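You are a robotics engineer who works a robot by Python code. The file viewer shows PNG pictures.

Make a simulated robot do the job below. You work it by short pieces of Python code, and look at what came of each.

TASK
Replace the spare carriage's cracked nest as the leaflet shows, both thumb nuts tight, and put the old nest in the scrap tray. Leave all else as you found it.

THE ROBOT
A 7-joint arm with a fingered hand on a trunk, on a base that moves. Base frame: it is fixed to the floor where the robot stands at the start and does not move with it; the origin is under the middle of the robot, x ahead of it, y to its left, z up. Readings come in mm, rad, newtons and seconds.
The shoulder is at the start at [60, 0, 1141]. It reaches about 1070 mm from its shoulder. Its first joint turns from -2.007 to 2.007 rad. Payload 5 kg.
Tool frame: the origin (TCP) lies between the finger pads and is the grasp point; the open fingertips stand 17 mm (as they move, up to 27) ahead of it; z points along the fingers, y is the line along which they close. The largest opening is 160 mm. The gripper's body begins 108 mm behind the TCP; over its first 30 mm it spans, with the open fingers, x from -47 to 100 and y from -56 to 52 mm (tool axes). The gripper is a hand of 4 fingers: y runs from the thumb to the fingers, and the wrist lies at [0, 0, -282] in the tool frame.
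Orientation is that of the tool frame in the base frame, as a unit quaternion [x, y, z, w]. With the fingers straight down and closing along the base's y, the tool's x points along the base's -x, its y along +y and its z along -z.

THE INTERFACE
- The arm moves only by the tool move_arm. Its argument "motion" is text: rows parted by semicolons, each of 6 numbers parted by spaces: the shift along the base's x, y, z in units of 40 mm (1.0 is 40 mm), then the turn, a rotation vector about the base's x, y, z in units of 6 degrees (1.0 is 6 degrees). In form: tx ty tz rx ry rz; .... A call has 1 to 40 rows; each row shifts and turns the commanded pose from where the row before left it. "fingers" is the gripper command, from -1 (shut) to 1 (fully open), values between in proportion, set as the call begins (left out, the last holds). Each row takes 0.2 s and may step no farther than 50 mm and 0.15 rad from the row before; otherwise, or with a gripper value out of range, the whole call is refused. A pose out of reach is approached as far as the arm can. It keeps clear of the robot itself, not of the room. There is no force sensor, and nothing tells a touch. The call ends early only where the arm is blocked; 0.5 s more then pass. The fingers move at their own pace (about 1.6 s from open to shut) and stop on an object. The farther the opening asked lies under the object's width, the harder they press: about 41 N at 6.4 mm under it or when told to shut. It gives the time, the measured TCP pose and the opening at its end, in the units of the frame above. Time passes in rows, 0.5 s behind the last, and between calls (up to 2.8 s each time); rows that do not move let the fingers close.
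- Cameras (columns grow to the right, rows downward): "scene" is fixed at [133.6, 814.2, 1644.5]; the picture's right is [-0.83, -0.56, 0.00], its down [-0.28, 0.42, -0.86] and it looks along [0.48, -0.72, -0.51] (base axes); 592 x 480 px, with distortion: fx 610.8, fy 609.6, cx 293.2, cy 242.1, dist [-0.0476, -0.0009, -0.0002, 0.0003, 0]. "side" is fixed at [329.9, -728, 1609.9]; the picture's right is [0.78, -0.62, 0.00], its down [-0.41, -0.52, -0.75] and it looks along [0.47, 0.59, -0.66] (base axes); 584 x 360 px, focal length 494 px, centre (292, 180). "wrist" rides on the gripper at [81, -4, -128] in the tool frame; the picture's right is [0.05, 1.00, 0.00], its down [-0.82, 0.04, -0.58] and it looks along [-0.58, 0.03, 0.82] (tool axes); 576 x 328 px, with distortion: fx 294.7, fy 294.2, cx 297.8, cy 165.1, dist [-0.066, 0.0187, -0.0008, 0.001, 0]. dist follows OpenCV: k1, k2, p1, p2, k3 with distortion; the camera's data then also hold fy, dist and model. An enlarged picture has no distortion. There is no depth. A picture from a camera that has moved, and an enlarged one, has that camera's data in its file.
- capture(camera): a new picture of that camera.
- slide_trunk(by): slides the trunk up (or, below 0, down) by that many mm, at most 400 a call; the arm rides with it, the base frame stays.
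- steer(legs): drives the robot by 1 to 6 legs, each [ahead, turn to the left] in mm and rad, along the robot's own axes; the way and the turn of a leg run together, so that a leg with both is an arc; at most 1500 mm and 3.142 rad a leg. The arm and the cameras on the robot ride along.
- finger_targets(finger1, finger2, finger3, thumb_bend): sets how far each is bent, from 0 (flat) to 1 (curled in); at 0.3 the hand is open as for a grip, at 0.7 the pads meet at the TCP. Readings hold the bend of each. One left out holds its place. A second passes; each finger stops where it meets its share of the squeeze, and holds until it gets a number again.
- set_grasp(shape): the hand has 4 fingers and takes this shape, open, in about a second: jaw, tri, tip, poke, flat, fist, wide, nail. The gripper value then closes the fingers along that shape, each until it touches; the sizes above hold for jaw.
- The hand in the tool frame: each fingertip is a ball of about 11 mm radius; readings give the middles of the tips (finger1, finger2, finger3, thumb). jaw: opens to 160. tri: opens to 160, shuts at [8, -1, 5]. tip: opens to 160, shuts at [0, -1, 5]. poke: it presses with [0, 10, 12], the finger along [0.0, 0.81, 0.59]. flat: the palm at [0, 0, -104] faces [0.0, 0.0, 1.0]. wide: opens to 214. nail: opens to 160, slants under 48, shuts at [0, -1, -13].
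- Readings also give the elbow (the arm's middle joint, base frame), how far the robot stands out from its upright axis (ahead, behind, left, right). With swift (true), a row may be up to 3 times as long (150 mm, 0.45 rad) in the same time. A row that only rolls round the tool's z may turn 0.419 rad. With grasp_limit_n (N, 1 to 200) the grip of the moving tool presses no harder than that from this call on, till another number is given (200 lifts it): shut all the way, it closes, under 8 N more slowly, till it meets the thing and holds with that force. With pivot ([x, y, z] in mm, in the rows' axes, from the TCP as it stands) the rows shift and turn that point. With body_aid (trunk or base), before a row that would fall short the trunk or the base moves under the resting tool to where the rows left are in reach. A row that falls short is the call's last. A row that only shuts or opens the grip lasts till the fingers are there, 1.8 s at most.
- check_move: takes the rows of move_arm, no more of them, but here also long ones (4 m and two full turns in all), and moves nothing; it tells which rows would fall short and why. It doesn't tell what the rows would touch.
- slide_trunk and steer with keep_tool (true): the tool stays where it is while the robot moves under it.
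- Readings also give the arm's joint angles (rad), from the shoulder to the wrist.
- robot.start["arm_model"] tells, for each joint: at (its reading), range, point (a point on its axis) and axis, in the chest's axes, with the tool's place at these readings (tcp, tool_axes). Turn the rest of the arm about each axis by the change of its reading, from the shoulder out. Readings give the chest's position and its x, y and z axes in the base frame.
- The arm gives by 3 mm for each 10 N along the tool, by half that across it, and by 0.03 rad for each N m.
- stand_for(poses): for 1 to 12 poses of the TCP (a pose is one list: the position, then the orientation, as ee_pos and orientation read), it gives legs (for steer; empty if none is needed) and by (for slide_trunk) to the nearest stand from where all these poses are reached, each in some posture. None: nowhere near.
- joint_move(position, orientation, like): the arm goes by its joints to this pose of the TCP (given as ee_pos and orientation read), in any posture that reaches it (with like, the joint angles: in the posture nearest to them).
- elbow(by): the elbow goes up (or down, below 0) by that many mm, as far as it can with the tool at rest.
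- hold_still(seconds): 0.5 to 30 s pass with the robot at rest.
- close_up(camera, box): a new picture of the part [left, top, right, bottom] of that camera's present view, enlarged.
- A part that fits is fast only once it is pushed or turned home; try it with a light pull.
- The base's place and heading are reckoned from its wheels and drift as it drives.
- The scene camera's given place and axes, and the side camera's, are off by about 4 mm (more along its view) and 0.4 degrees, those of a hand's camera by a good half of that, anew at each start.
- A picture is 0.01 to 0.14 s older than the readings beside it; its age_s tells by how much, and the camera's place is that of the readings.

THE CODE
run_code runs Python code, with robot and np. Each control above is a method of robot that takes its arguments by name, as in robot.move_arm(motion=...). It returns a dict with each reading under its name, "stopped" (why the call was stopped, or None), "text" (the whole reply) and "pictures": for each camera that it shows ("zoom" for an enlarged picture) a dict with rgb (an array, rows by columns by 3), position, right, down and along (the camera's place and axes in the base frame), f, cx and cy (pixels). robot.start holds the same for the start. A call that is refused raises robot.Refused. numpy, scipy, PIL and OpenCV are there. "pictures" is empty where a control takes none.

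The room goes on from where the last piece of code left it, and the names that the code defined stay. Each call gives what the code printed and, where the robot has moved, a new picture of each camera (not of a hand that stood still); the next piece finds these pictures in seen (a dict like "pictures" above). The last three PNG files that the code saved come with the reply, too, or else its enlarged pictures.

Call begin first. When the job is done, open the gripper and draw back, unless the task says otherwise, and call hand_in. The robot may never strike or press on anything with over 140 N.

Request:
begin()

```text
The code runs in /workdir/runs/start0.
time_s: 0.0
ee_pos: [390.2, -244.6, 1135.4]
orientation: [-0.001, 1.0, 0.001, 0.0]
opening: 160.1
shape: jaw
bend: [0.3, 0.3, 0.3, 0.3]
fingertips: [[30.0, 89.4, 7.2], [-0.1, 90.5, 6.9], [-29.5, 89.7, 7.0], [-0.5, -92.1, 4.1]]
joint angles: [0.543, -0.017, -0.094, 1.977, -0.4, 1.396, -2.604]
elbow: [87.3, -19.8, 1528.2]
trunk travel left (down, up): [-750.0, 240.0]
robot x, y, heading: [3.4, 2.3, -0.002]
stands out: [456.0, 302.0, 345.0, 353.0]
chest position: [-0.6, -0.6, 1141.2]
chest axes: [[1.0, 0.0, 0.0], [0.0, 1.0, 0.0], [0.0, 0.0, 1.0]]
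at 0 s; pictures: scene, wrist, side
```

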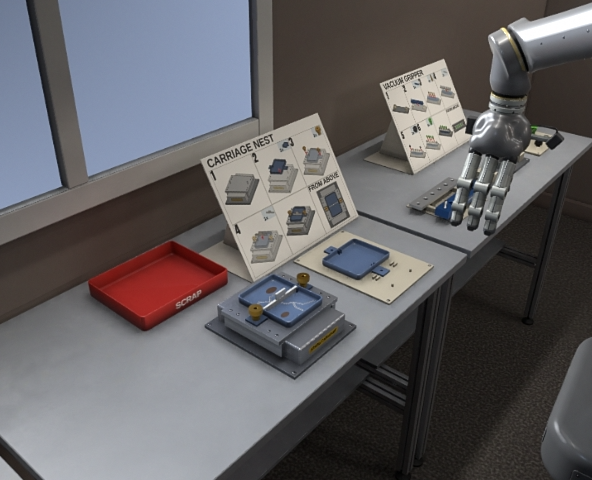

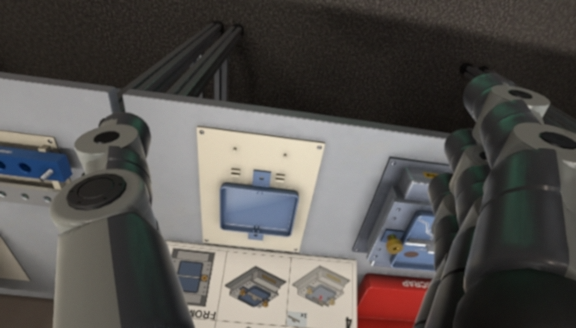

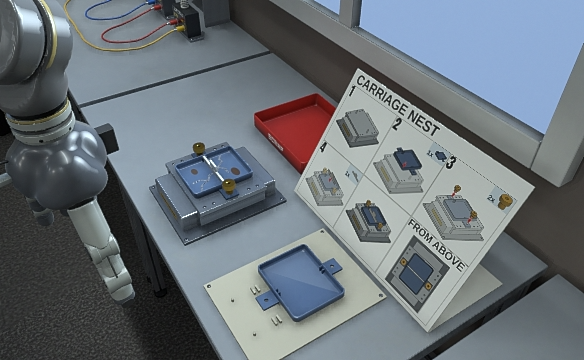

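```python
from PIL import Image
def zoom(cam, box, name):
    r = robot.close_up(camera=cam, box=box)
    p = r['pictures']['zoom']
    Image.fromarray(p['rgb']).save(name)
    return p
print(robot.start.keys())
print(robot.start['arm_model'])
z1=zoom('side',[300,60,540,340],'a.png')
z2=zoom('side',[140,125,300,250],'b.png')
z3=zoom('side',[195,220,395,360],'c.png')
print(z1['rgb'].shape, {k:v for k,v in z1.items() if k!='rgb'})
```

```text
dict_keys(['stopped', 'text', 'time_s', 'ee_pos', 'orientation', 'opening', 'shape', 'bend', 'fingertips', 'joint angles', 'elbow', 'trunk travel left (down, up)', 'robot x, y, heading', 'stands out', 'chest position', 'chest axes', 'pictures', 'arm_model'])
{'at': [0.54297, -0.01745, -0.09372, 1.97816, -0.39933, 1.39644, -2.60421], 'range': [[-1.95477, 1.95477], [-0.31416, 2.70526], [-2.56563, 2.56563], [0.03491, 2.56563], [-2.86234, 2.86234], [-2.86234, 2.86234], [-3.00197, 3.00197]], 'point': [[60.0, 0.0, -99.9], [60.0, 0.0, 0.1], [58.2, 1.1, 116.1], [86.0, -20.0, 387.6], [191.6, -98.1, 376.3], [390.5, -245.0, 274.7], [390.5, -245.0, 204.7]], 'axis': [[0.0, 0.0, -1.0], [0.5167, 0.8562, 0.0], [-0.0149, 0.009, 0.9998], [0.5946, 0.8041, 0.0016], [0.744, -0.5494, -0.3802], [0.7439, 0.4432, -0.5002], [0.0, 0.0, -1.0]], 'slides': [False, False, False, False, False, False, False], 'tcp': [390.6, -245.0, -7.0], 'tool_axes': [[-1.0, 0.0001, 0.0], [0.0001, 1.0, 0.0], [0.0, 0.0, -1.0]]}
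(360, 584, 3) {'position': array([ 329.9, -728. , 1609.9]), 'right': array([ 0.7811, -0.6245,  0.    ]), 'down': array([-0.4132, -0.5169, -0.7497]), 'along': array([ 0.4682,  0.5856, -0.6618]), 'f': 635.8, 'cx': 208.6, 'cy': 154.3, 'age_s': 0.104}
at 0 s; pictures: a.png, b.png, c.png
```

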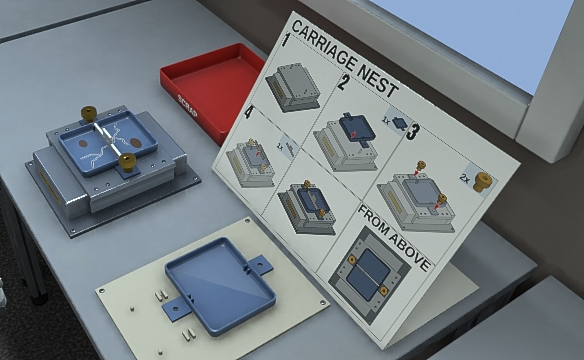

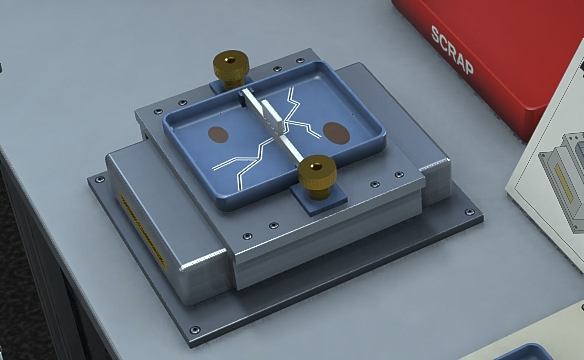

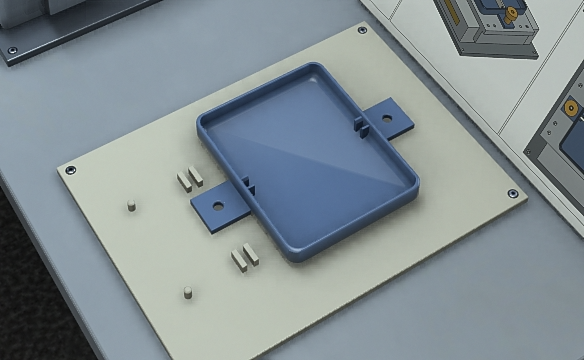

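```python
z1=zoom('scene',[200,110,360,240],'a.png')
z2=zoom('scene',[215,190,325,280],'b.png')
z3=zoom('scene',[290,165,360,235],'c.png')
```

```text
at 0 s; pictures: a.png, b.png, c.png
```

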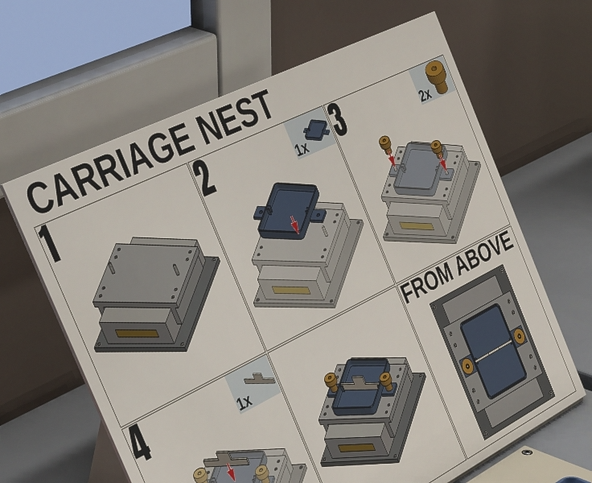

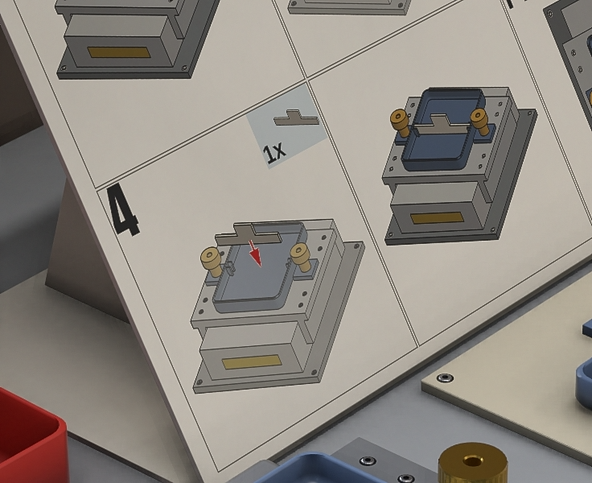

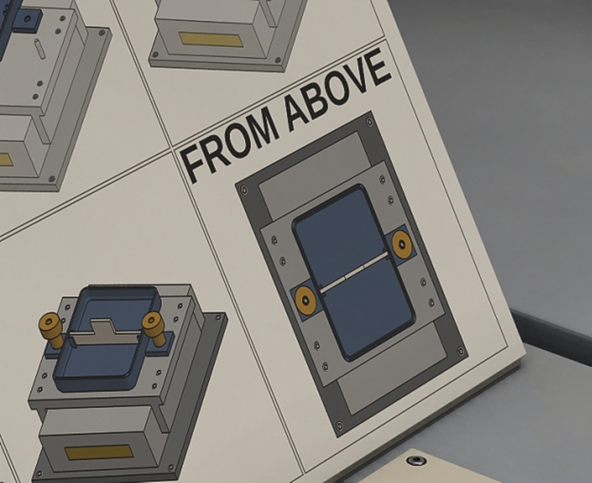

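```python
z1=zoom('side',[360,115,460,195],'a.png')
z2=zoom('side',[415,155,525,240],'b.png')
z3=zoom('side',[295,150,405,250],'c.png')
```

```text
at 0 s; pictures: a.png, b.png, c.png
```

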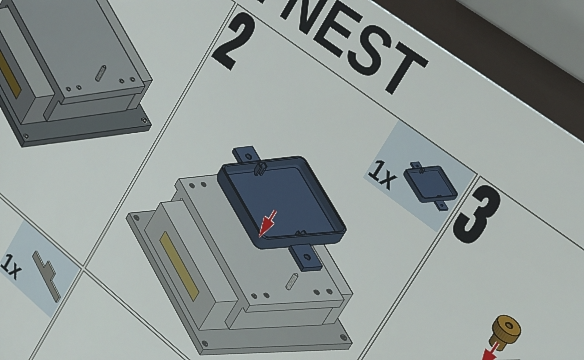

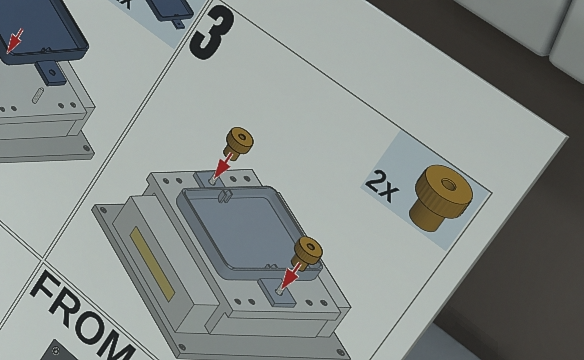

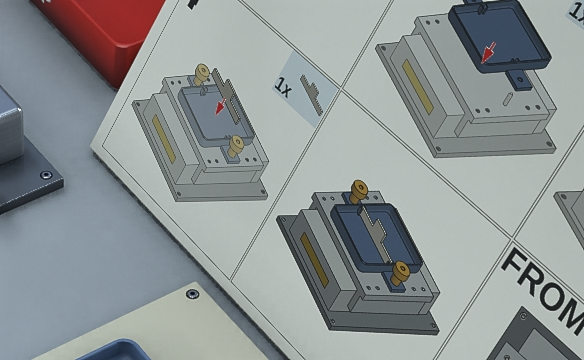

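```python
import cv2
Z={}
Z['sc_car']=zoom('scene',[225,260,345,350],'a.png')
Z['si_car']=zoom('side',[170,135,270,205],'b.png')
Z['sc_brd']=zoom('scene',[310,225,430,305],'c.png')
for k in Z: print({a:b for a,b in Z[k].items() if a!='rgb'})
for k,p in robot.start['pictures'].items(): print(k,{a:b for a,b in p.items() if a!='rgb'})
```

```text
{'position': array([ 133.6,  814.2, 1644.5]), 'right': array([-0.8316, -0.5553,  0.    ]), 'down': array([-0.2805,  0.42  , -0.8631]), 'along': array([ 0.4793, -0.7178, -0.5051]), 'f': 3006.7, 'cx': 336.5, 'cy': -69.7, 'age_s': 0.09}
{'position': array([ 329.9, -728. , 1609.9]), 'right': array([ 0.7811, -0.6245,  0.    ]), 'down': array([-0.4132, -0.5169, -0.7497]), 'along': array([ 0.4682,  0.5856, -0.6618]), 'f': 2543.4, 'cx': 662.3, 'cy': 231.4, 'age_s': 0.104}
{'position': array([ 133.6,  814.2, 1644.5]), 'right': array([-0.8316, -0.5553,  0.    ]), 'down': array([-0.2805,  0.42  , -0.8631]), 'along': array([ 0.4793, -0.7178, -0.5051]), 'f': 3002.6, 'cx': -82.5, 'cy': 128.0, 'age_s': 0.09}
scene {'position': array([ 133.6,  814.2, 1644.5]), 'right': array([-0.8316, -0.5553,  0.    ]), 'down': array([-0.2805,  0.42  , -0.8631]), 'along': array([ 0.4793, -0.7178, -0.5051]), 'f': 610.8, 'cx': 293.2, 'cy': 242.1, 'fy': 609.6, 'dist': array([-0.0476, -0.0009, -0.0002,  0.0003,  0.    ]), 'model': 'radial', 'age_s': 0.09}
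wrist {'position': array([ 309.3, -249.8, 1261.6]), 'right': array([-5.170e-02,  9.987e-01,  7.000e-04]), 'down': array([0.8155, 0.0418, 0.5771]), 'along': array([ 0.5764,  0.0304, -0.8166]), 'f': 294.7, 'cx': 297.8, 'cy': 165.1, 'fy': 294.2, 'dist': array([-0.066 ,  0.0187, -0.0008,  0.001 ,  0.    ]), 'model': 'radial', 'age_s': 0.037}
side {'position': array([ 329.9, -728. , 1609.9]), 'right': array([ 0.7811, -0.6245,  0.    ]), 'down': array([-0.4132, -0.5169, -0.7497]), 'along': array([ 0.4682,  0.5856, -0.6618]), 'f': 494.5, 'cx': 292.0, 'cy': 180.0, 'age_s': 0.104}
at 0 s; pictures: a.png, b.png, c.png
```

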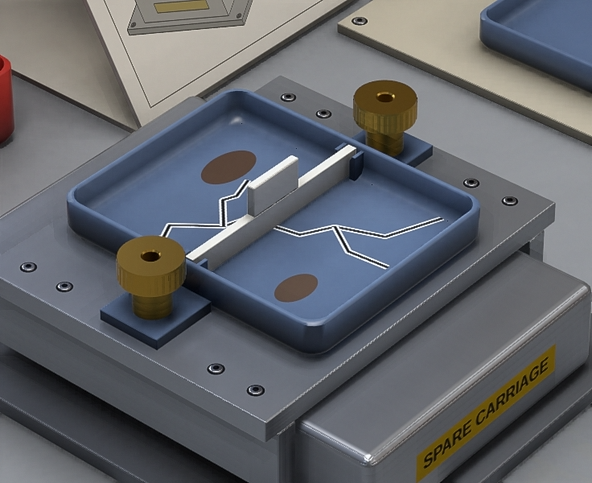

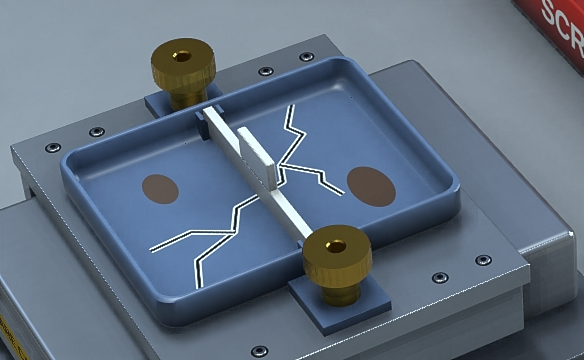

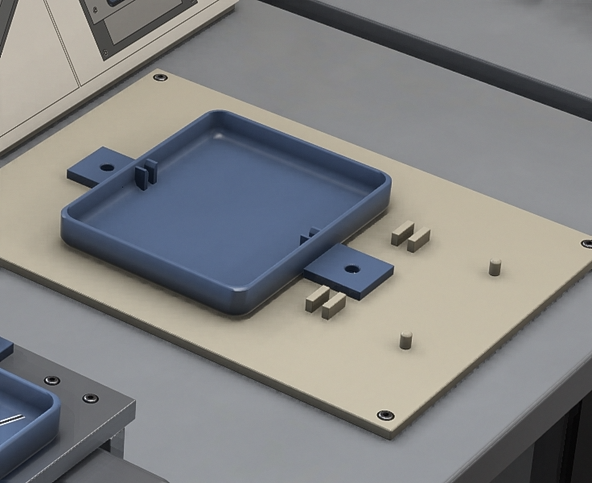

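```python
from scipy.spatial.transform import Rotation as Rot
np.set_printoptions(precision=2, suppress=True, linewidth=150)
def ray(p,u,v):
    if 'dist' in p and p.get('dist') is not None:
        K=np.array([[p['f'],0,p['cx']],[0,p.get('fy',p['f']),p['cy']],[0,0,1.]])
        x,y=cv2.undistortPoints(np.array([[[u,v]]],float),K,np.array(p['dist'],float))[0,0]
    else:
        x=(u-p['cx'])/p['f']; y=(v-p['cy'])/p['f']
    d=np.array(p['along'])+x*np.array(p['right'])+y*np.array(p['down'])
    return np.array(p['position'],float), d/np.linalg.norm(d)
def tri(*obs):
    A=np.zeros((3,3));b=np.zeros(3);rs=[]
    for p,u,v in obs:
        o,d=ray(p,u,v);M=np.eye(3)-np.outer(d,d);A+=M;b+=M@o;rs.append((o,M))
    X=np.linalg.solve(A,b)
    return X,[round(float(np.linalg.norm(M@(X-o))),2) for o,M in rs]
def onz(p,u,v,z):
    o,d=ray(p,u,v);return o+d*(z-o[2])/d[2]
def proj(p,X):
    X=np.atleast_2d(np.array(X,float))-np.array(p['position'])
    c=np.stack([X@np.array(p['right']),X@np.array(p['down']),X@np.array(p['along'])],1)
    if 'dist' in p and p.get('dist') is not None:
        K=np.array([[p['f'],0,p['cx']],[0,p.get('fy',p['f']),p['cy']],[0,0,1.]])
        return cv2.projectPoints(c,np.zeros(3),np.zeros(3),K,np.array(p['dist'],float))[0][:,0]
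    return np.stack([p['cx']+p['f']*c[:,0]/c[:,2],p['cy']+p['f']*c[:,1]/c[:,2]],1)
Z['si_brd']=zoom('side',[195,220,395,360],'c.png')
a,b=Z['sc_car'],Z['si_car']
print('nutL',tri((a,150,256),(b,182,56)))
print('nutR',tri((a,385,97),(b,336,246)))
print('tab L',tri((a,250,183),(b,242,129)))
print('tab R',tri((a,295,157),(b,272,163)))
print('screw L near1',tri((a,256,390),(b,53,147)))
print('screw L near2',tri((a,216,368),(b,97,131)))
print('screw L far2',tri((a,65,286),(b,266,71)))
print('screw L far1',tri((a,28,267),(b,307,56)))
print('screw R far1',tri((a,288,97),(b,484,260)))
print('screw R far2',tri((a,324,114),(b,440,277)))
print('screw R near2',tri((a,471,183),(b,260,351)))
a,b=Z['sc_brd'],Z['si_brd']
print('hole far',tri((a,107,167),(b,387,118)))
print('hole near',tri((a,353,268),(b,218,206)))
print('peg L',tri((a,405,334),(b,131,202)))
print('peg R',tri((a,495,261),(b,187,289)))
print('brd screw',tri((a,385,415),(b,71,170)))
print('brd screw',tri((a,160,77),(b,513,193)))
```

```text
nutL (array([711.3 ,  74.76, 949.18]), [2.84, 2.84])
nutR (array([696.03, -68.6 , 949.14]), [3.04, 3.04])
tab L (array([705.31,  15.4 , 950.51]), [3.53, 3.53])
tab R (array([702.52, -10.94, 949.85]), [2.52, 2.52])
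screw L near1 (array([652.08,  88.84, 919.95]), [2.61, 2.61])
screw L near2 (array([672.15,  86.7 , 920.03]), [2.71, 2.71])
screw L far2 (array([751.85,  78.04, 919.65]), [3.01, 3.01])
screw L far1 (array([772.08,  76.22, 919.43]), [3.02, 3.02])
screw R far1 (array([755.2 , -83.11, 919.05]), [3.37, 3.37])
screw R far2 (array([734.93, -80.77, 919.27]), [3.11, 3.11])
screw R near2 (array([655.38, -72.32, 919.3 ]), [2.99, 2.99])
hole far (array([ 765.65, -308.56,  866.94]), [4.1, 4.1])
hole near (array([ 621.59, -293.4 ,  867.62]), [3.73, 3.73])
peg L (array([ 575.72, -254.29,  869.53]), [3.75, 3.75])
peg R (array([ 566.99, -333.74,  869.6 ]), [3.86, 3.86])
brd screw (array([ 559.17, -200.7 ,  863.08]), [3.55, 3.55])
brd screw (array([ 793.3 , -410.84,  861.93]), [4.26, 4.26])
at 0 s; pictures: c.png
```

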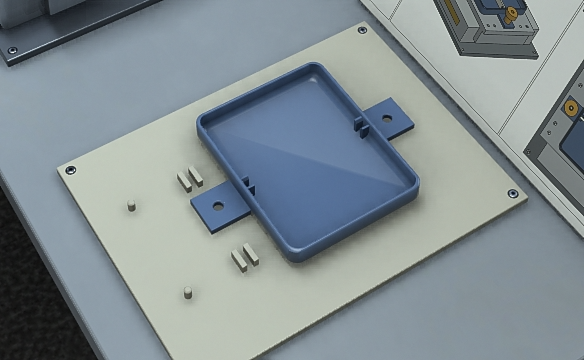

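```python
S={}
def upd(r):
    for k,v in r.items():
        if k not in('text','pictures'): S[k]=v
    if r.get('stopped'): print('STOPPED',r['stopped'])
    return r
def show():
    q=Rot.from_quat(S['orientation'])
    print('t',S['time_s'],'pos',np.array(S['ee_pos']),'q',S['orientation'],'open',S['opening'],'tips',S['fingertips'],'bend',S['bend'],'J',S['joint angles'])
for sh in ['tri','nail','tip']:
    upd(robot.set_grasp(shape=sh)); print(sh); show()
    for f in [-0.4,-0.7,-1]:
        r=upd(robot.move_arm(motion='0 0 0 0 0 0',fingers=f)); print(f,S['opening'],S['fingertips'],S['bend'], S['ee_pos'],S['time_s'])
print(r['text'])
zoom('scene',[420,90,560,250],'a.png')
zoom('side',[0,110,240,320],'b.png')
```

```text
tri
t 0.9 pos [ 390.2 -244.6 1135.4] q [-0.001, 1.0, 0.001, 0.0] open 160.1 tips [[30.0, 89.4, 7.2], [-0.1, 90.5, 6.9], [-29.1, 124.1, -13.7], [-0.2, -92.8, 3.5]] bend [0.3, 0.3, 0.02, 0.29] J [0.543, -0.017, -0.094, 1.977, -0.4, 1.396, -2.604]
-0.4 46.3 [[29.9, 33.8, 6.0], [-0.1, 34.6, 6.6], [-30.6, 122.3, -12.5], [-0.2, -35.2, 3.9]] [0.58, 0.58, 0.02, 0.58] [390.2, -244.6, 1135.4] 3.5
-0.7 24.9 [[30.3, 21.2, 6.4], [0.6, 22.5, 5.5], [-30.7, 122.4, -12.0], [0.7, -23.8, 3.7]] [0.65, 0.65, 0.03, 0.64] [390.2, -244.6, 1135.4] 5.0
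-1 0.0 [[29.7, 6.3, 5.8], [-0.5, 8.2, 6.2], [-30.2, 124.9, -15.1], [0.3, -12.3, 3.8]] [0.71, 0.71, 0.02, 0.7] [390.2, -244.6, 1135.4] 6.7
nail
t 7.6 pos [ 390.2 -244.6 1135.4] q [-0.001, 1.0, 0.001, 0.0] open 159.2 tips [[29.9, 112.9, -6.2], [0.4, 86.7, 7.1], [-30.2, 124.9, -15.1], [-0.3, -85.8, 6.8]] bend [0.12, 0.31, 0.01, 0.32] J [0.543, -0.017, -0.094, 1.977, -0.4, 1.396, -2.604]
-0.4 47.8 [[29.9, 123.1, -13.1], [-0.3, 34.0, -12.2], [-30.2, 124.9, -15.1], [-0.1, -35.9, -12.9]] [0.02, 0.63, 0.01, 0.47] [390.2, -244.6, 1135.4] 10.3
-0.7 21.1 [[29.1, 123.3, -13.0], [-0.2, 20.2, -12.1], [-30.2, 124.9, -15.1], [-0.6, -24.1, -14.4]] [0.02, 0.71, 0.01, 0.54] [390.2, -244.6, 1135.4] 11.6
-1 0.0 [[30.8, 120.3, -9.7], [0.8, 6.0, -13.3], [-29.9, 120.1, -10.5], [0.0, -11.9, -15.1]] [0.05, 0.76, 0.05, 0.86] [390.2, -244.6, 1135.4] 13.1
tip
t 14.0 pos [ 390.2 -244.6 1135.4] q [-0.001, 1.0, 0.001, 0.0] open 159.9 tips [[30.0, 120.6, -11.7], [0.2, 86.5, 7.4], [-29.6, 121.5, -11.0], [0.3, -86.2, 6.6]] bend [0.03, 0.32, 0.04, 0.32] J [0.543, -0.017, -0.094, 1.977, -0.4, 1.396, -2.604]
-0.4 48.2 [[29.8, 123.6, -13.1], [0.6, 33.7, 5.5], [-29.9, 124.2, -13.8], [-0.5, -36.1, 4.3]] [0.03, 0.58, 0.02, 0.58] [390.2, -244.6, 1135.4] 16.7
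-0.7 20.4 [[30.0, 119.4, -10.3], [1.0, 12.8, 3.7], [-29.5, 119.9, -10.5], [0.1, -19.5, 2.2]] [0.05, 0.7, 0.04, 0.65] [390.2, -244.6, 1135.4] 18.0
-1 0.0 [[29.7, 120.1, -12.0], [0.2, 7.1, 5.8], [-30.6, 123.1, -14.1], [-0.1, -10.6, 4.2]] [0.04, 0.71, 0.03, 0.7] [390.2, -244.6, 1135.4] 19.3
time_s: 19.3
ee_pos: [390.2, -244.6, 1135.4]
orientation: [-0.001, 1.0, 0.001, 0.0]
opening: 0.0
shape: tip
bend: [0.04, 0.71, 0.03, 0.7]
fingertips: [[29.7, 120.1, -12.0], [0.2, 7.1, 5.8], [-30.6, 123.1, -14.1], [-0.1, -10.6, 4.2]]
joint angles: [0.543, -0.017, -0.094, 1.977, -0.4, 1.396, -2.604]
elbow: [87.3, -19.8, 1528.2]
joints allow a turn about the tool's z of: [5.585, -0.349]
trunk travel left (down, up): [-750.0, 240.0]
robot x, y, heading: [3.4, 2.3, -0.002]
stands out: [456.0, 302.0, 345.0, 345.0]
chest position: [-0.6, -0.6, 1141.2]
chest axes: [[1.0, 0.0, 0.0], [0.0, 1.0, 0.0], [0.0, 0.0, 1.0]]
at 19 s; pictures: scene, wrist, side, a.png, b.png
```

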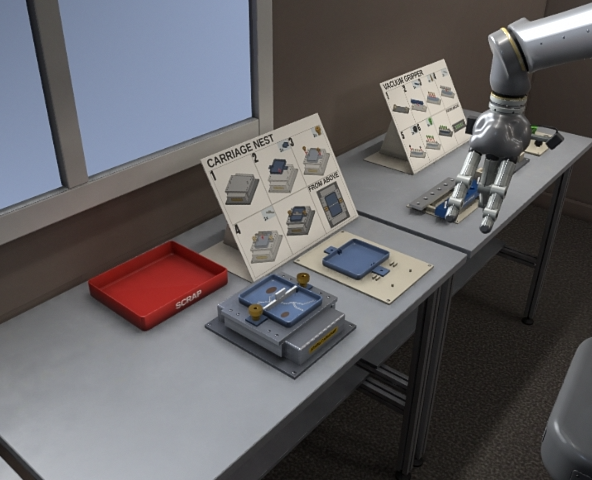

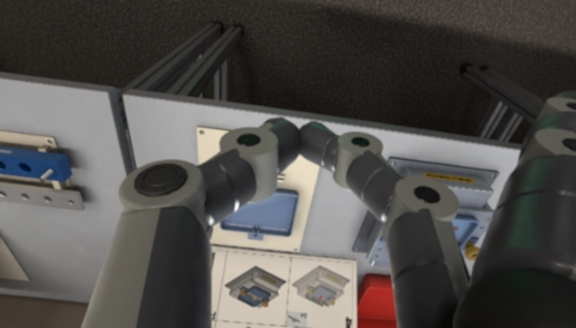

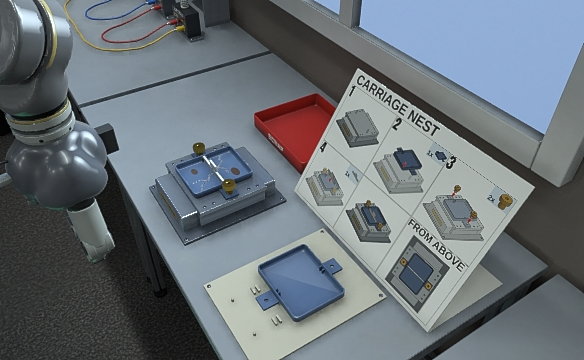

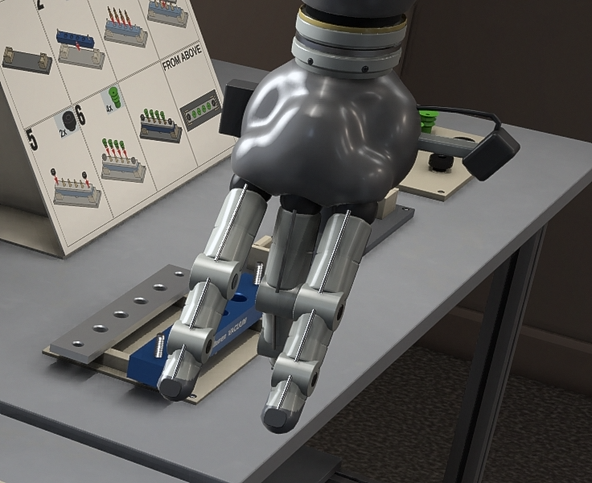

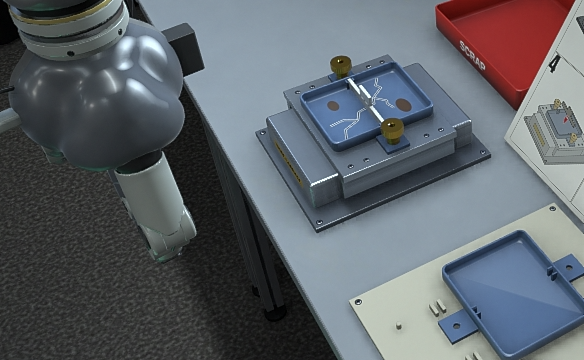

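```python
R0=Rot.from_matrix(np.diag([-1.,1,-1]))
def RY(yaw): return Rot.from_euler('z',yaw,degrees=True)*R0
CAM0={k:{a:b for a,b in p.items() if a!='rgb'} for k,p in robot.start['pictures'].items()}
def zat(cam,X,mag=6,name=None,base=None):
    p=base if base is not None else CAM0[cam]
    u,v=proj(p,X)[0]
    W,H={'scene':(592,480),'side':(584,360),'wrist':(576,328)}[cam]
    w,h=W/mag/2,H/mag/2
    u=min(max(u,w),W-w);v=min(max(v,h),H-h)
    r=robot.close_up(camera=cam,box=[u-w,v-h,u+w,v+h])
    z=r['pictures']['zoom']
    z=dict(z); z['ee']=(np.array(r.get('ee_pos',S['ee_pos'])),np.array(r.get('orientation',S['orientation'])))
    if name: Image.fromarray(z['rgb']).save(name)
    return z
def montage(ims,name,cols=2):
    ims=[i['rgb'] if isinstance(i,dict) else i for i in ims]
    H=max(i.shape[0] for i in ims);W=max(i.shape[1] for i in ims)
    rows=(len(ims)+cols-1)//cols
    M=np.zeros((rows*H,cols*W,3),np.uint8)
    for n,i in enumerate(ims):
        r,c=divmod(n,cols);M[r*H:r*H+i.shape[0],c*W:c*W+i.shape[1]]=i
    Image.fromarray(M).save(name)
REF={}
for nm,X in dict(nutL=[711.3,74.8,938],nutR=[696,-68.6,938],div=[704,3,938],peg=[571,-294,868],new=[693,-301,868]).items():
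    for cam in ['scene','side']:
        REF[nm,cam]=zat(cam,X,8 if nm.startswith('nut') else 6)
montage([REF['nutL','scene'],REF['nutL','side'],REF['nutR','scene'],REF['nutR','side']],'a.png')
montage([REF['div','scene'],REF['div','side'],REF['peg','scene'],REF['peg','side']],'b.png')
for k in REF: print(k,REF[k]['f'],REF[k]['cx'],REF[k]['cy'])
```

```text
('nutL', 'scene') 4873.3 588.6 -332.9
('nutL', 'side') 3956.4 1028.0 428.8
('nutR', 'scene') 4878.8 208.7 -73.4
('nutR', 'side') 3956.4 788.8 134.4
('div', 'scene') 3658.0 368.2 -88.1
('div', 'side') 2967.3 757.3 261.0
('peg', 'scene') 3642.7 -360.9 26.8
('peg', 'side') 2967.3 577.9 -622.8
('new', 'scene') 3658.0 -90.6 128.6
('new', 'side') 2965.2 236.8 -423.8
at 19 s; pictures: a.png, b.png
```

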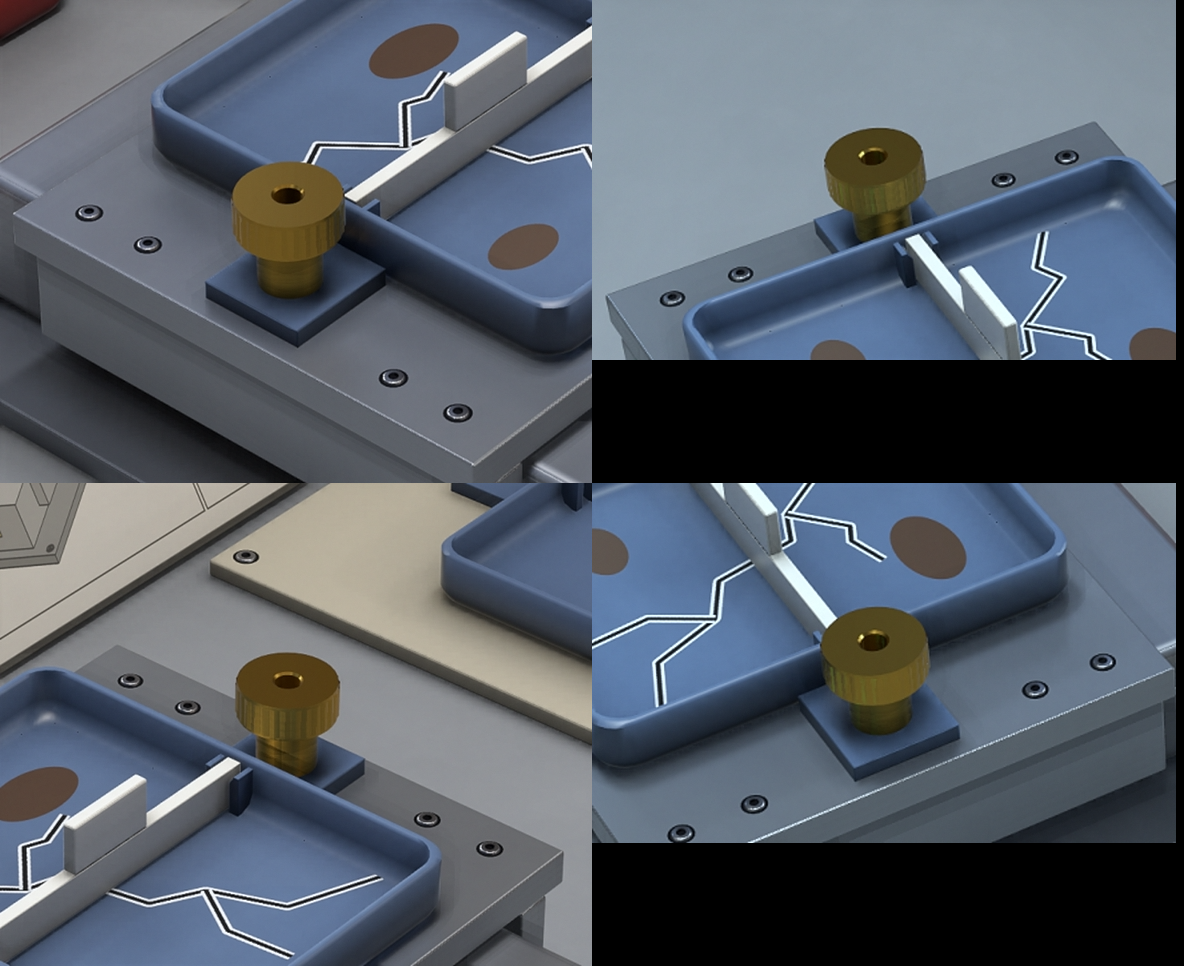

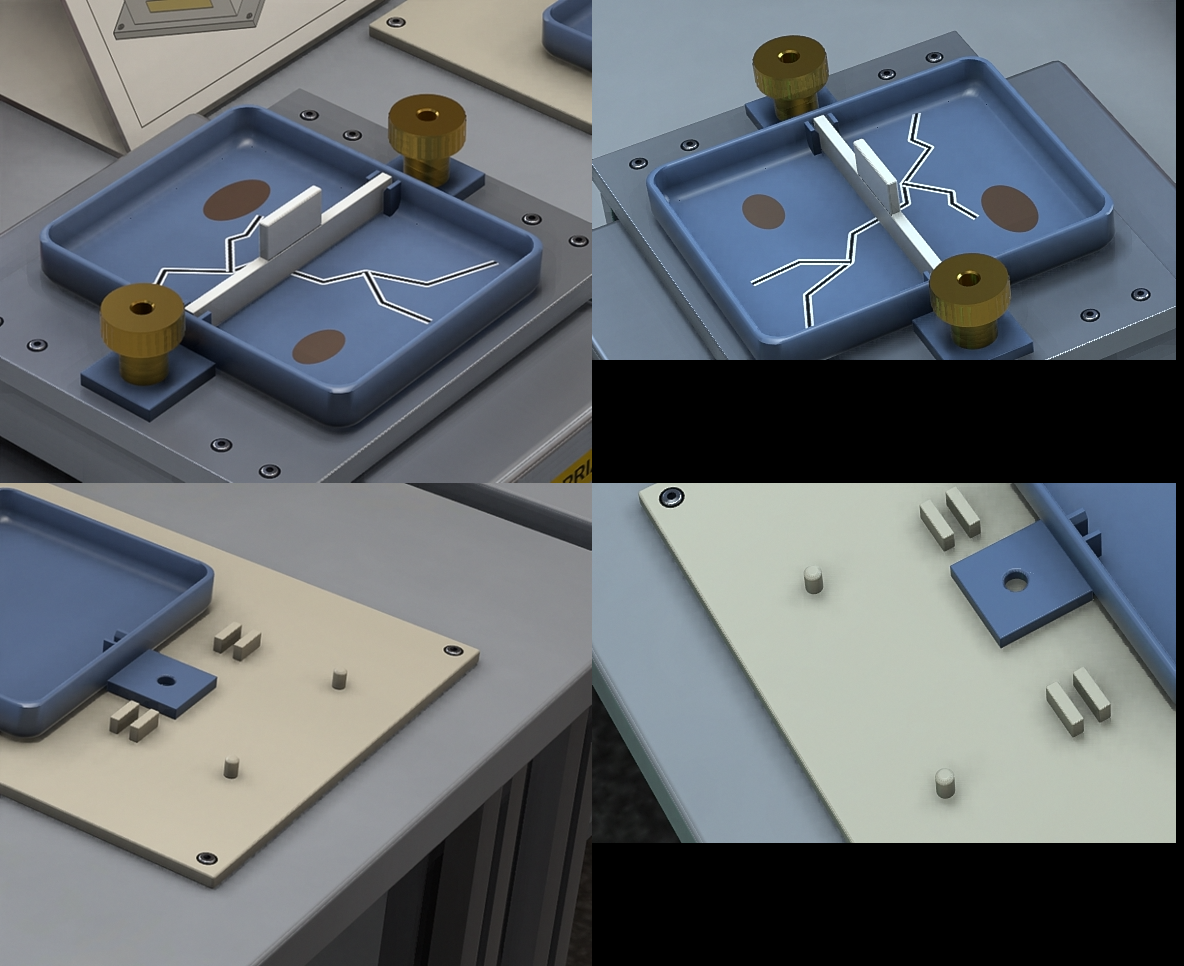

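```python
sc,si=CAM0['scene'],CAM0['side']
print('leaf top L',tri((sc,201,159),(si,358,69)))
print('leaf top R',tri((sc,318,113),(si,534,188)))
print('leaf bot L',tri((sc,252,282),(si,295,191)))
print('leaf bot R',tri((sc,358,217),(si,428,331)))
for uv in [(89,282),(173,241),(228,270),(144,318)]: print('tray',onz(sc,*uv,888))
for uv in [(255,114),(316,94)]: print('tray side',onz(si,*uv,888))
print('tray',tri((sc,89,282),(si,316,94)),tri((sc,144,318),(si,255,114)))
CMD={'p':np.array([390.2,-244.6,1135.4]),'R':RY(0),'yaw':0.}
def rows_to(p,R=None,dyaw=None,step=40,astep=8):
    d=np.array(p,float)-CMD['p']
    if dyaw is not None: rv=np.array([0,0,dyaw],float)
    elif R is not None: rv=np.degrees((R*CMD['R'].inv()).as_rotvec())
    else: rv=np.zeros(3)
    n=int(max(1,np.ceil(np.linalg.norm(d)/step),np.ceil(np.linalg.norm(rv)/astep)))
    return d,rv,n
def go(p=None,yaw=None,R=None,step=40,astep=8,fingers=None,lim=None,extra=0,quiet=True):
    if p is None: p=CMD['p']
    dy=None if yaw is None else yaw-CMD['yaw']
    d,rv,n=rows_to(p,R,dy,step,astep)
    row=' '.join('%.6f'%x for x in list(d/n/40)+list(rv/n/6))
    left=n
    while left>0:
        m=min(left,40-extra); left-=m
        kw={}
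        if fingers is not None: kw['fingers']=fingers
        if lim is not None: kw['grasp_limit_n']=lim
        r=upd(robot.move_arm(motion=';'.join([row]*m+(['0 0 0 0 0 0']*extra if left==0 else [])),**kw))
        CMD['p']=CMD['p']+d/n*m; CMD['R']=Rot.from_rotvec(np.radians(rv/n*m))*CMD['R']
        if dy is not None: CMD['yaw']+=dy/n*m
        if r.get('stopped'):
            print(r['text']); raise RuntimeError('stopped')
    if not quiet: st()
    return r
def st():
    Rm=Rot.from_quat(S['orientation'])
    e=np.degrees((Rm*CMD['R'].inv()).as_rotvec())
    print('t',S['time_s'],'pos',np.array(S['ee_pos']),'err',np.array(S['ee_pos'])-CMD['p'],'yaw %.1f'%CMD['yaw'],'aerr',e,'open',S['opening'],'J',S['joint angles'],'roll',S.get("joints allow a turn about the tool's z of"),'chest',S['chest position'])
def fo(mm): return mm/80.-1
upd(robot.set_grasp(shape='wide'))
go([620,-100,1100],quiet=False)
go([680,3,1030],quiet=False)
```

```text
leaf top L (array([ 993.95, -112.62, 1122.14]), [3.94, 3.94])
leaf top R (array([ 949.  , -529.2 , 1120.24]), [3.77, 3.77])
leaf bot L (array([848.78, -94.45, 859.99]), [5.24, 5.24])
leaf bot R (array([ 802.94, -511.41,  859.09]), [3.12, 3.12])
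tray [1130.48  136.53  888.  ]
tray [1100.79 -100.81  888.  ]
tray [904.9  -73.71 888.  ]
tray [933.52 161.19 888.  ]
tray side [927.36 173.27 888.  ]
tray side [1115.04  148.45  888.  ]
tray (array([1114.59,  145.1 ,  894.46]), [4.47, 4.47]) (array([924.58, 167.34, 894.07]), [1.74, 1.74])
t 22.3 pos [ 622.3 -101.4 1099. ] err [ 2.3 -1.4 -1. ] yaw 0.0 aerr [-0.11  0.46 -0.11] open 213.0 J [0.243, 0.41, 0.089, 1.518, -0.456, 1.445, -2.133] roll [6.283, -1.047] chest [-0.9, -0.7, 1141.2]
t 23.5 pos [ 681.5    2.1 1028.5] err [ 1.5 -0.9 -1.5] yaw 0.0 aerr [-0.11  0.34  0.  ] open 213.0 J [0.079, 0.597, 0.124, 1.414, -0.457, 1.344, -1.892] roll [6.283, -1.222] chest [-0.6, -0.6, 1141.2]
at 23 s; pictures: scene, wrist, side
```

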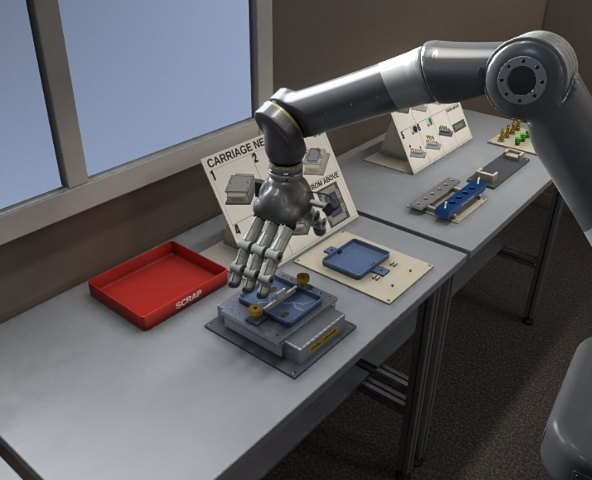

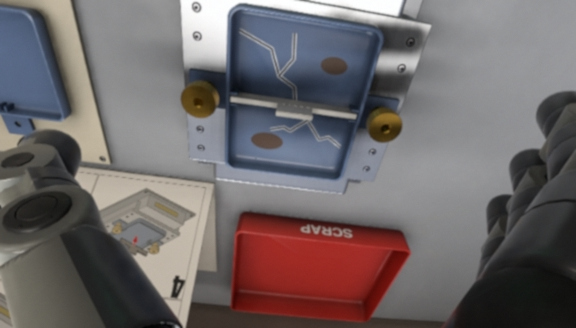

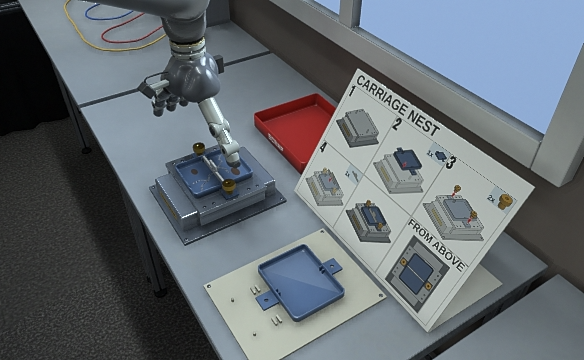

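```python
def pose(p,yaw): return list(map(float,p))+list(map(float,RY(yaw).as_quat()))
for tx in [1010,985]:
    r=robot.stand_for(poses=[pose([711,75,950],-90),pose([696,-69,950],-90),pose([570,-330,890],-90),pose([tx,37,880],-96),pose([tx,37,990],-96)])
    print(r['text'])
print(S['stands out'], S['robot x, y, heading'])
si=CAM0['side']; sc=CAM0['scene']
for uv in [(466,254),(212,478),(340,365)]: print('table edge',onz(sc,*uv,857))
for uv in [(412,478),(528,322)]: print('legs',onz(sc,*uv,0))
zoom('scene',[300,240,592,480],'a.png');
zoom('side',[0,100,300,360],'b.png');
```

```text
legs: [[0.0, 0.38], [403.9, 0.0], [0.0, -0.38]]
by: 0.0
legs: [[300.0, 0.0]]
by: 0.0
[740.0, 302.0, 345.0, 345.0] [3.4, 2.3, -0.002]
table edge [ 492.15 -494.06  857.  ]
table edge [583.83 365.79 857.  ]
table edge [549.38  31.27 857.  ]
legs [ 536.89 -479.82    0.  ]
legs [  452.54 -1516.3      0.  ]
at 23 s; pictures: scene, wrist, side, a.png, b.png
```

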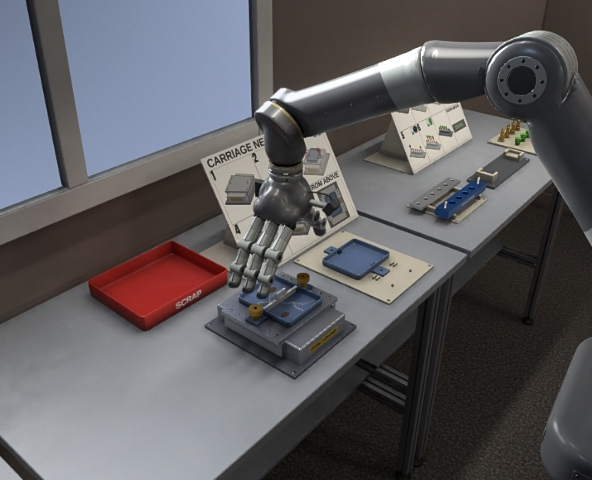

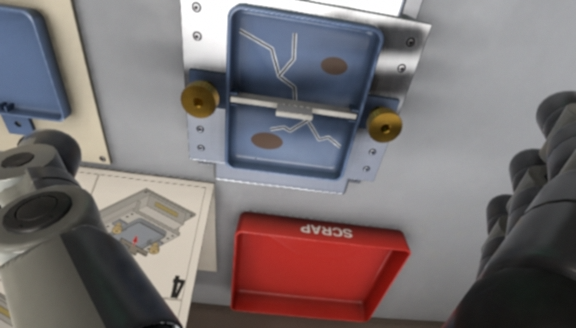

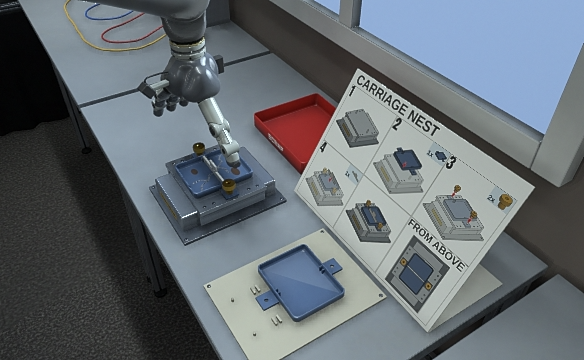

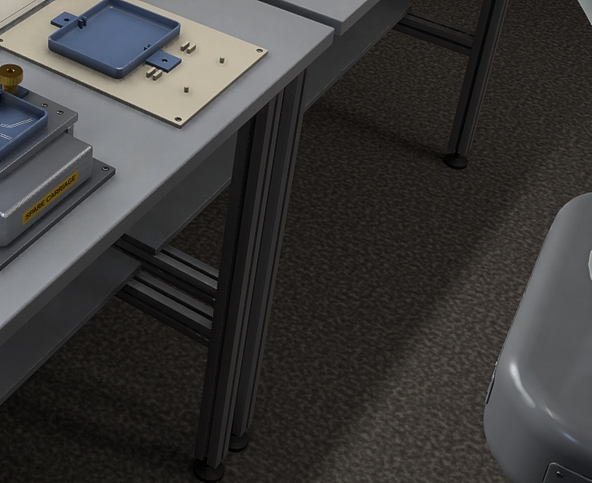

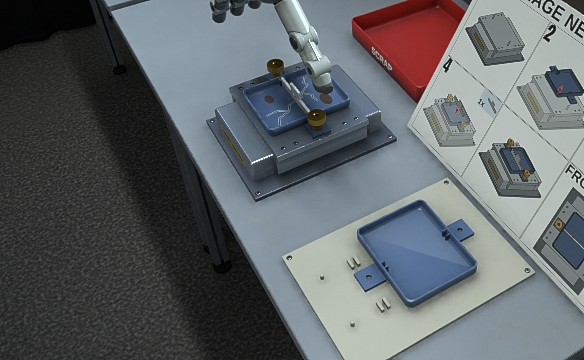

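```python
za=zoom('scene',[300,240,592,480],'a.png')
th=np.radians(-6.1); ex=np.array([np.cos(th),np.sin(th),0]); ey=np.array([-np.sin(th),np.cos(th),0])
def onplane(p,u,v,P,n):
    o,d=ray(p,u,v);return o+d*((np.array(P)-o)@n)/(d@n)
leg=onz(za,208,470,5);print(leg)
print('crossbar',onplane(za,215,305,leg,ey), 'shelf corner',onplane(za,141,263,leg+ey*20,ey))
zs=onplane(za,141,263,leg+ey*20,ey)[2]
print('shelf edge',onz(za,2,393,zs))
for z in [100,200,300,400]: print('base',onz(za,484,410,z),onz(za,560,210,z))
r=robot.check_move(motion='%f 0 %f 0 0 0'%((835-680)/40,(880-1030)/40));print(r['text'])
r=robot.check_move(motion='%f 0 %f 0 0 0'%((815-680)/40,(880-1030)/40));print(r['text'])
r=robot.check_move(motion='%f 0 %f 0 0 0'%((795-680)/40,(880-1030)/40));print(r['text'])
```

```text
[ 563.73 -465.52    5.  ]
crossbar [ 588.23 -468.14  353.33] shelf corner [ 709.98 -461.03  379.72]
shelf edge [ 747.53 -132.55  379.72]
base [ 217.71 -744.36  100.  ] [  222.23 -1335.33   100.  ]
base [ 212.26 -643.45  200.  ] [  216.49 -1196.16   200.  ]
base [ 206.81 -542.54  300.  ] [  210.75 -1056.99   300.  ]
base [ 201.37 -441.63  400.  ] [ 205.01 -917.81  400.  ]
every row is in reach
fingertips at the last pose, as now bent (base frame): [[805.0, 121.0, 889.0], [835.0, 121.0, 889.0], [865.0, 122.0, 890.0], [835.0, -116.0, 894.0]]
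every row is in reach
fingertips at the last pose, as now bent (base frame): [[785.0, 121.0, 889.0], [815.0, 121.0, 889.0], [845.0, 122.0, 890.0], [815.0, -116.0, 894.0]]
every row is in reach
fingertips at the last pose, as now bent (base frame): [[765.0, 121.0, 889.0], [795.0, 121.0, 889.0], [825.0, 122.0, 890.0], [795.0, -116.0, 894.0]]
at 23 s; pictures: scene, wrist, side, a.png
```

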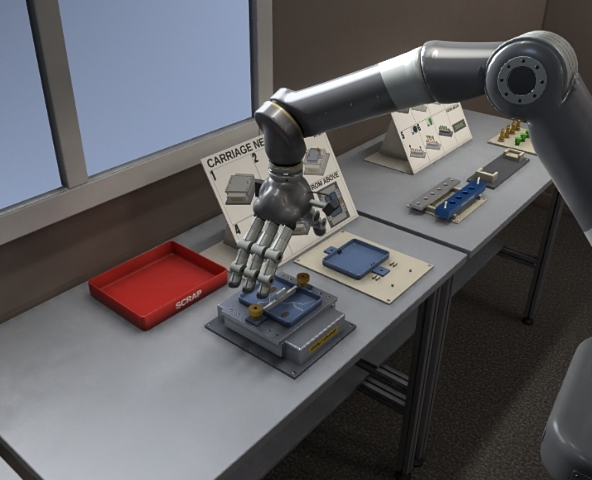

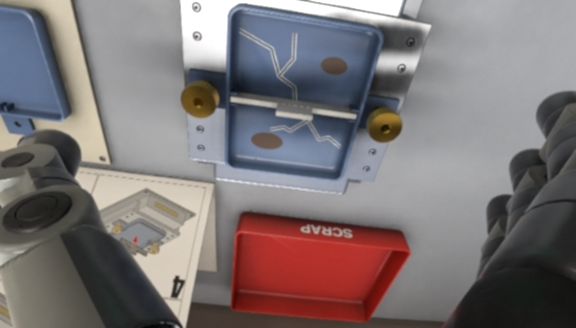

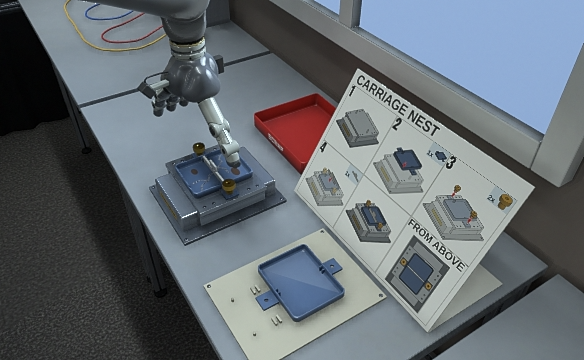

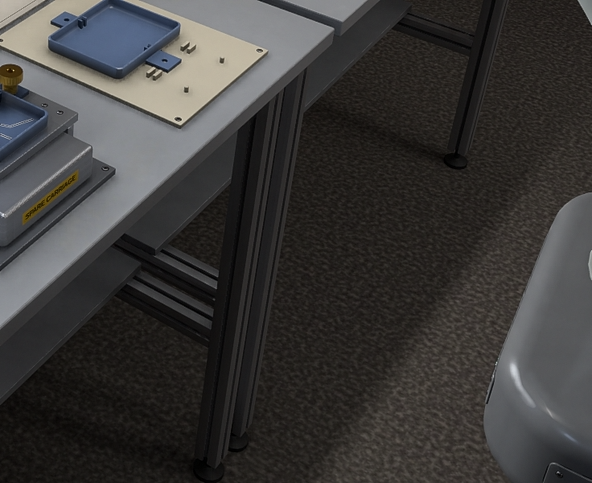

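```python
go([660,3,1090])
r=upd(robot.steer(legs=[[210,0]],keep_tool=True)); print(r['text'])
```

```text
time_s: 29.0
ee_pos: [656.8, 4.3, 1087.6]
orientation: [-0.002, 1.0, 0.001, -0.001]
opening: 213.0
shape: wide
bend: [0.09, 0.08, 0.08, 0.0]
fingertips: [[30.0, 118.4, -10.8], [0.2, 117.9, -10.6], [-30.2, 119.5, -11.4], [-0.9, -118.7, -15.8]]
joint angles: [0.133, -0.024, 0.138, 2.114, -0.339, 1.237, -1.909]
elbow: [295.4, 0.9, 1529.0]
trunk travel left (down, up): [-750.0, 240.0]
robot x, y, heading: [206.1, 1.3, -0.001]
stands out: [510.0, 302.0, 345.0, 345.0]
chest position: [205.5, 1.3, 1141.4]
chest axes: [[1.0, 0.003, -0.0002], [-0.003, 1.0, -0.0001], [0.0002, 0.0001, 1.0]]
at 29 s; pictures: scene, wrist, side
```

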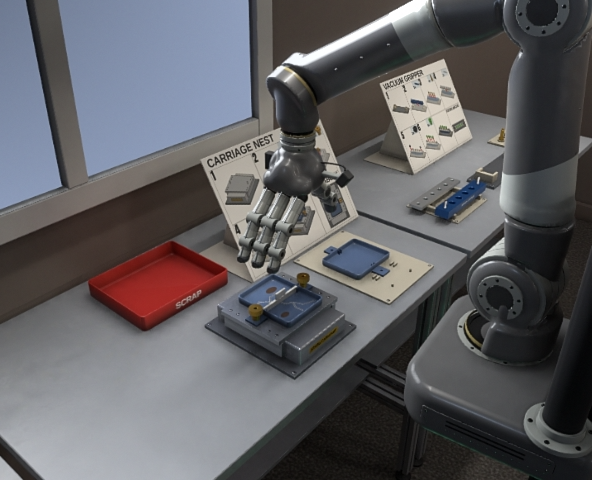

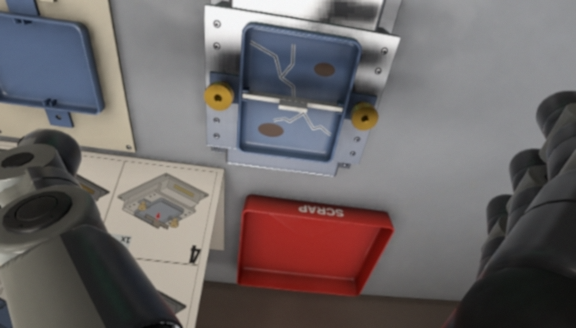

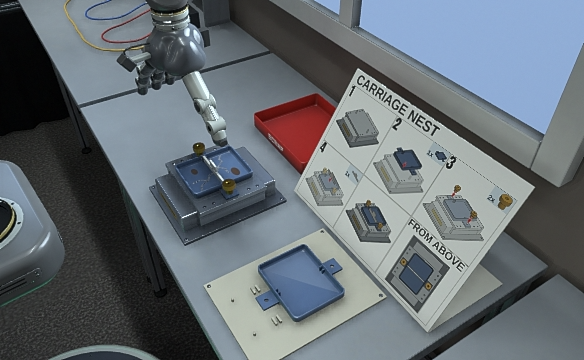

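```python
C0=np.array([703.6,3,919.4])
def car(x,y,z=0): return C0+ex*x+ey*y+np.array([0,0,z])
PT={}
for i,x in enumerate([-60,-40,40,60]):
    PT['sL%d'%i]=car(x,80); PT['sR%d'%i]=car(x,-80)
PT['nL']=car(0,72,29.7);PT['nR']=car(0,-72,29.7)
VIEWS=[]
def wcam():
    r=robot.capture(camera='wrist'); upd(r); p=dict(r['pictures']['wrist']); p['ee']=(np.array(r['ee_pos']),np.array(r['orientation'])); return p
def survey(names,mag=6):
    p=wcam(); V={'full':p,'z':{}}
    for n in names:
        u,v=proj(p,PT[n])[0]
        if 15<u<561 and 12<v<316:
            V['z'][n]=zat('wrist',PT[n],mag,base=p)
    VIEWS.append(V); return V
def crops(V,name,sz=160):
    ims=[]
    for n,z in V['z'].items():
        u,v=proj(z,PT[n])[0]
        c=cv2.getRectSubPix(z['rgb'],(sz,sz),(float(u),float(v))).copy()
        cv2.putText(c,n,(2,12),0,0.45,(255,255,0),1); cv2.drawMarker(c,(sz//2,sz//2),(255,0,0),0,8,1)
        ims.append(c)
    montage(ims,name,5)
def view(T,yaw,h,off=35):
    tx=RY(yaw).apply([1,0,0])
    go(np.array(T)+[0,0,h]+tx*off,yaw=yaw,extra=2,quiet=False)
cn=list(PT)
view(C0,0,85)
V=survey(cn); crops(V,'a.png')
print(V['full']['position'],V['full']['ee'], [ (z['position'],z['ee']) for z in list(V['z'].values())[:2]])
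```

```text
t 30.2 pos [663.8   4.8 999.8] err [-4.8  1.8 -4.6] yaw 0.0 aerr [0.11 0.11 0.23] open 213.0 J [0.126, 0.119, 0.138, 2.201, -0.278, 0.962, -1.799] roll [4.887, -1.222] chest [205.2, 1.3, 1139.9]
Traceback (most recent call last):
  File "code12", line 31, in <module>
    V=survey(cn); crops(V,'a.png')
  File "code12", line 12, in survey
    p=wcam(); V={'full':p,'z':{}}
  File "code12", line 10, in wcam
    r=robot.capture(camera='wrist'); upd(r); p=dict(r['pictures']['wrist']); p['ee']=(np.array(r['ee_pos']),np.array(r['orientation'])); return p
                                                                                               ~^^^^^^^^^^
KeyError: 'ee_pos'
at 30 s; pictures: scene, wrist, side
```

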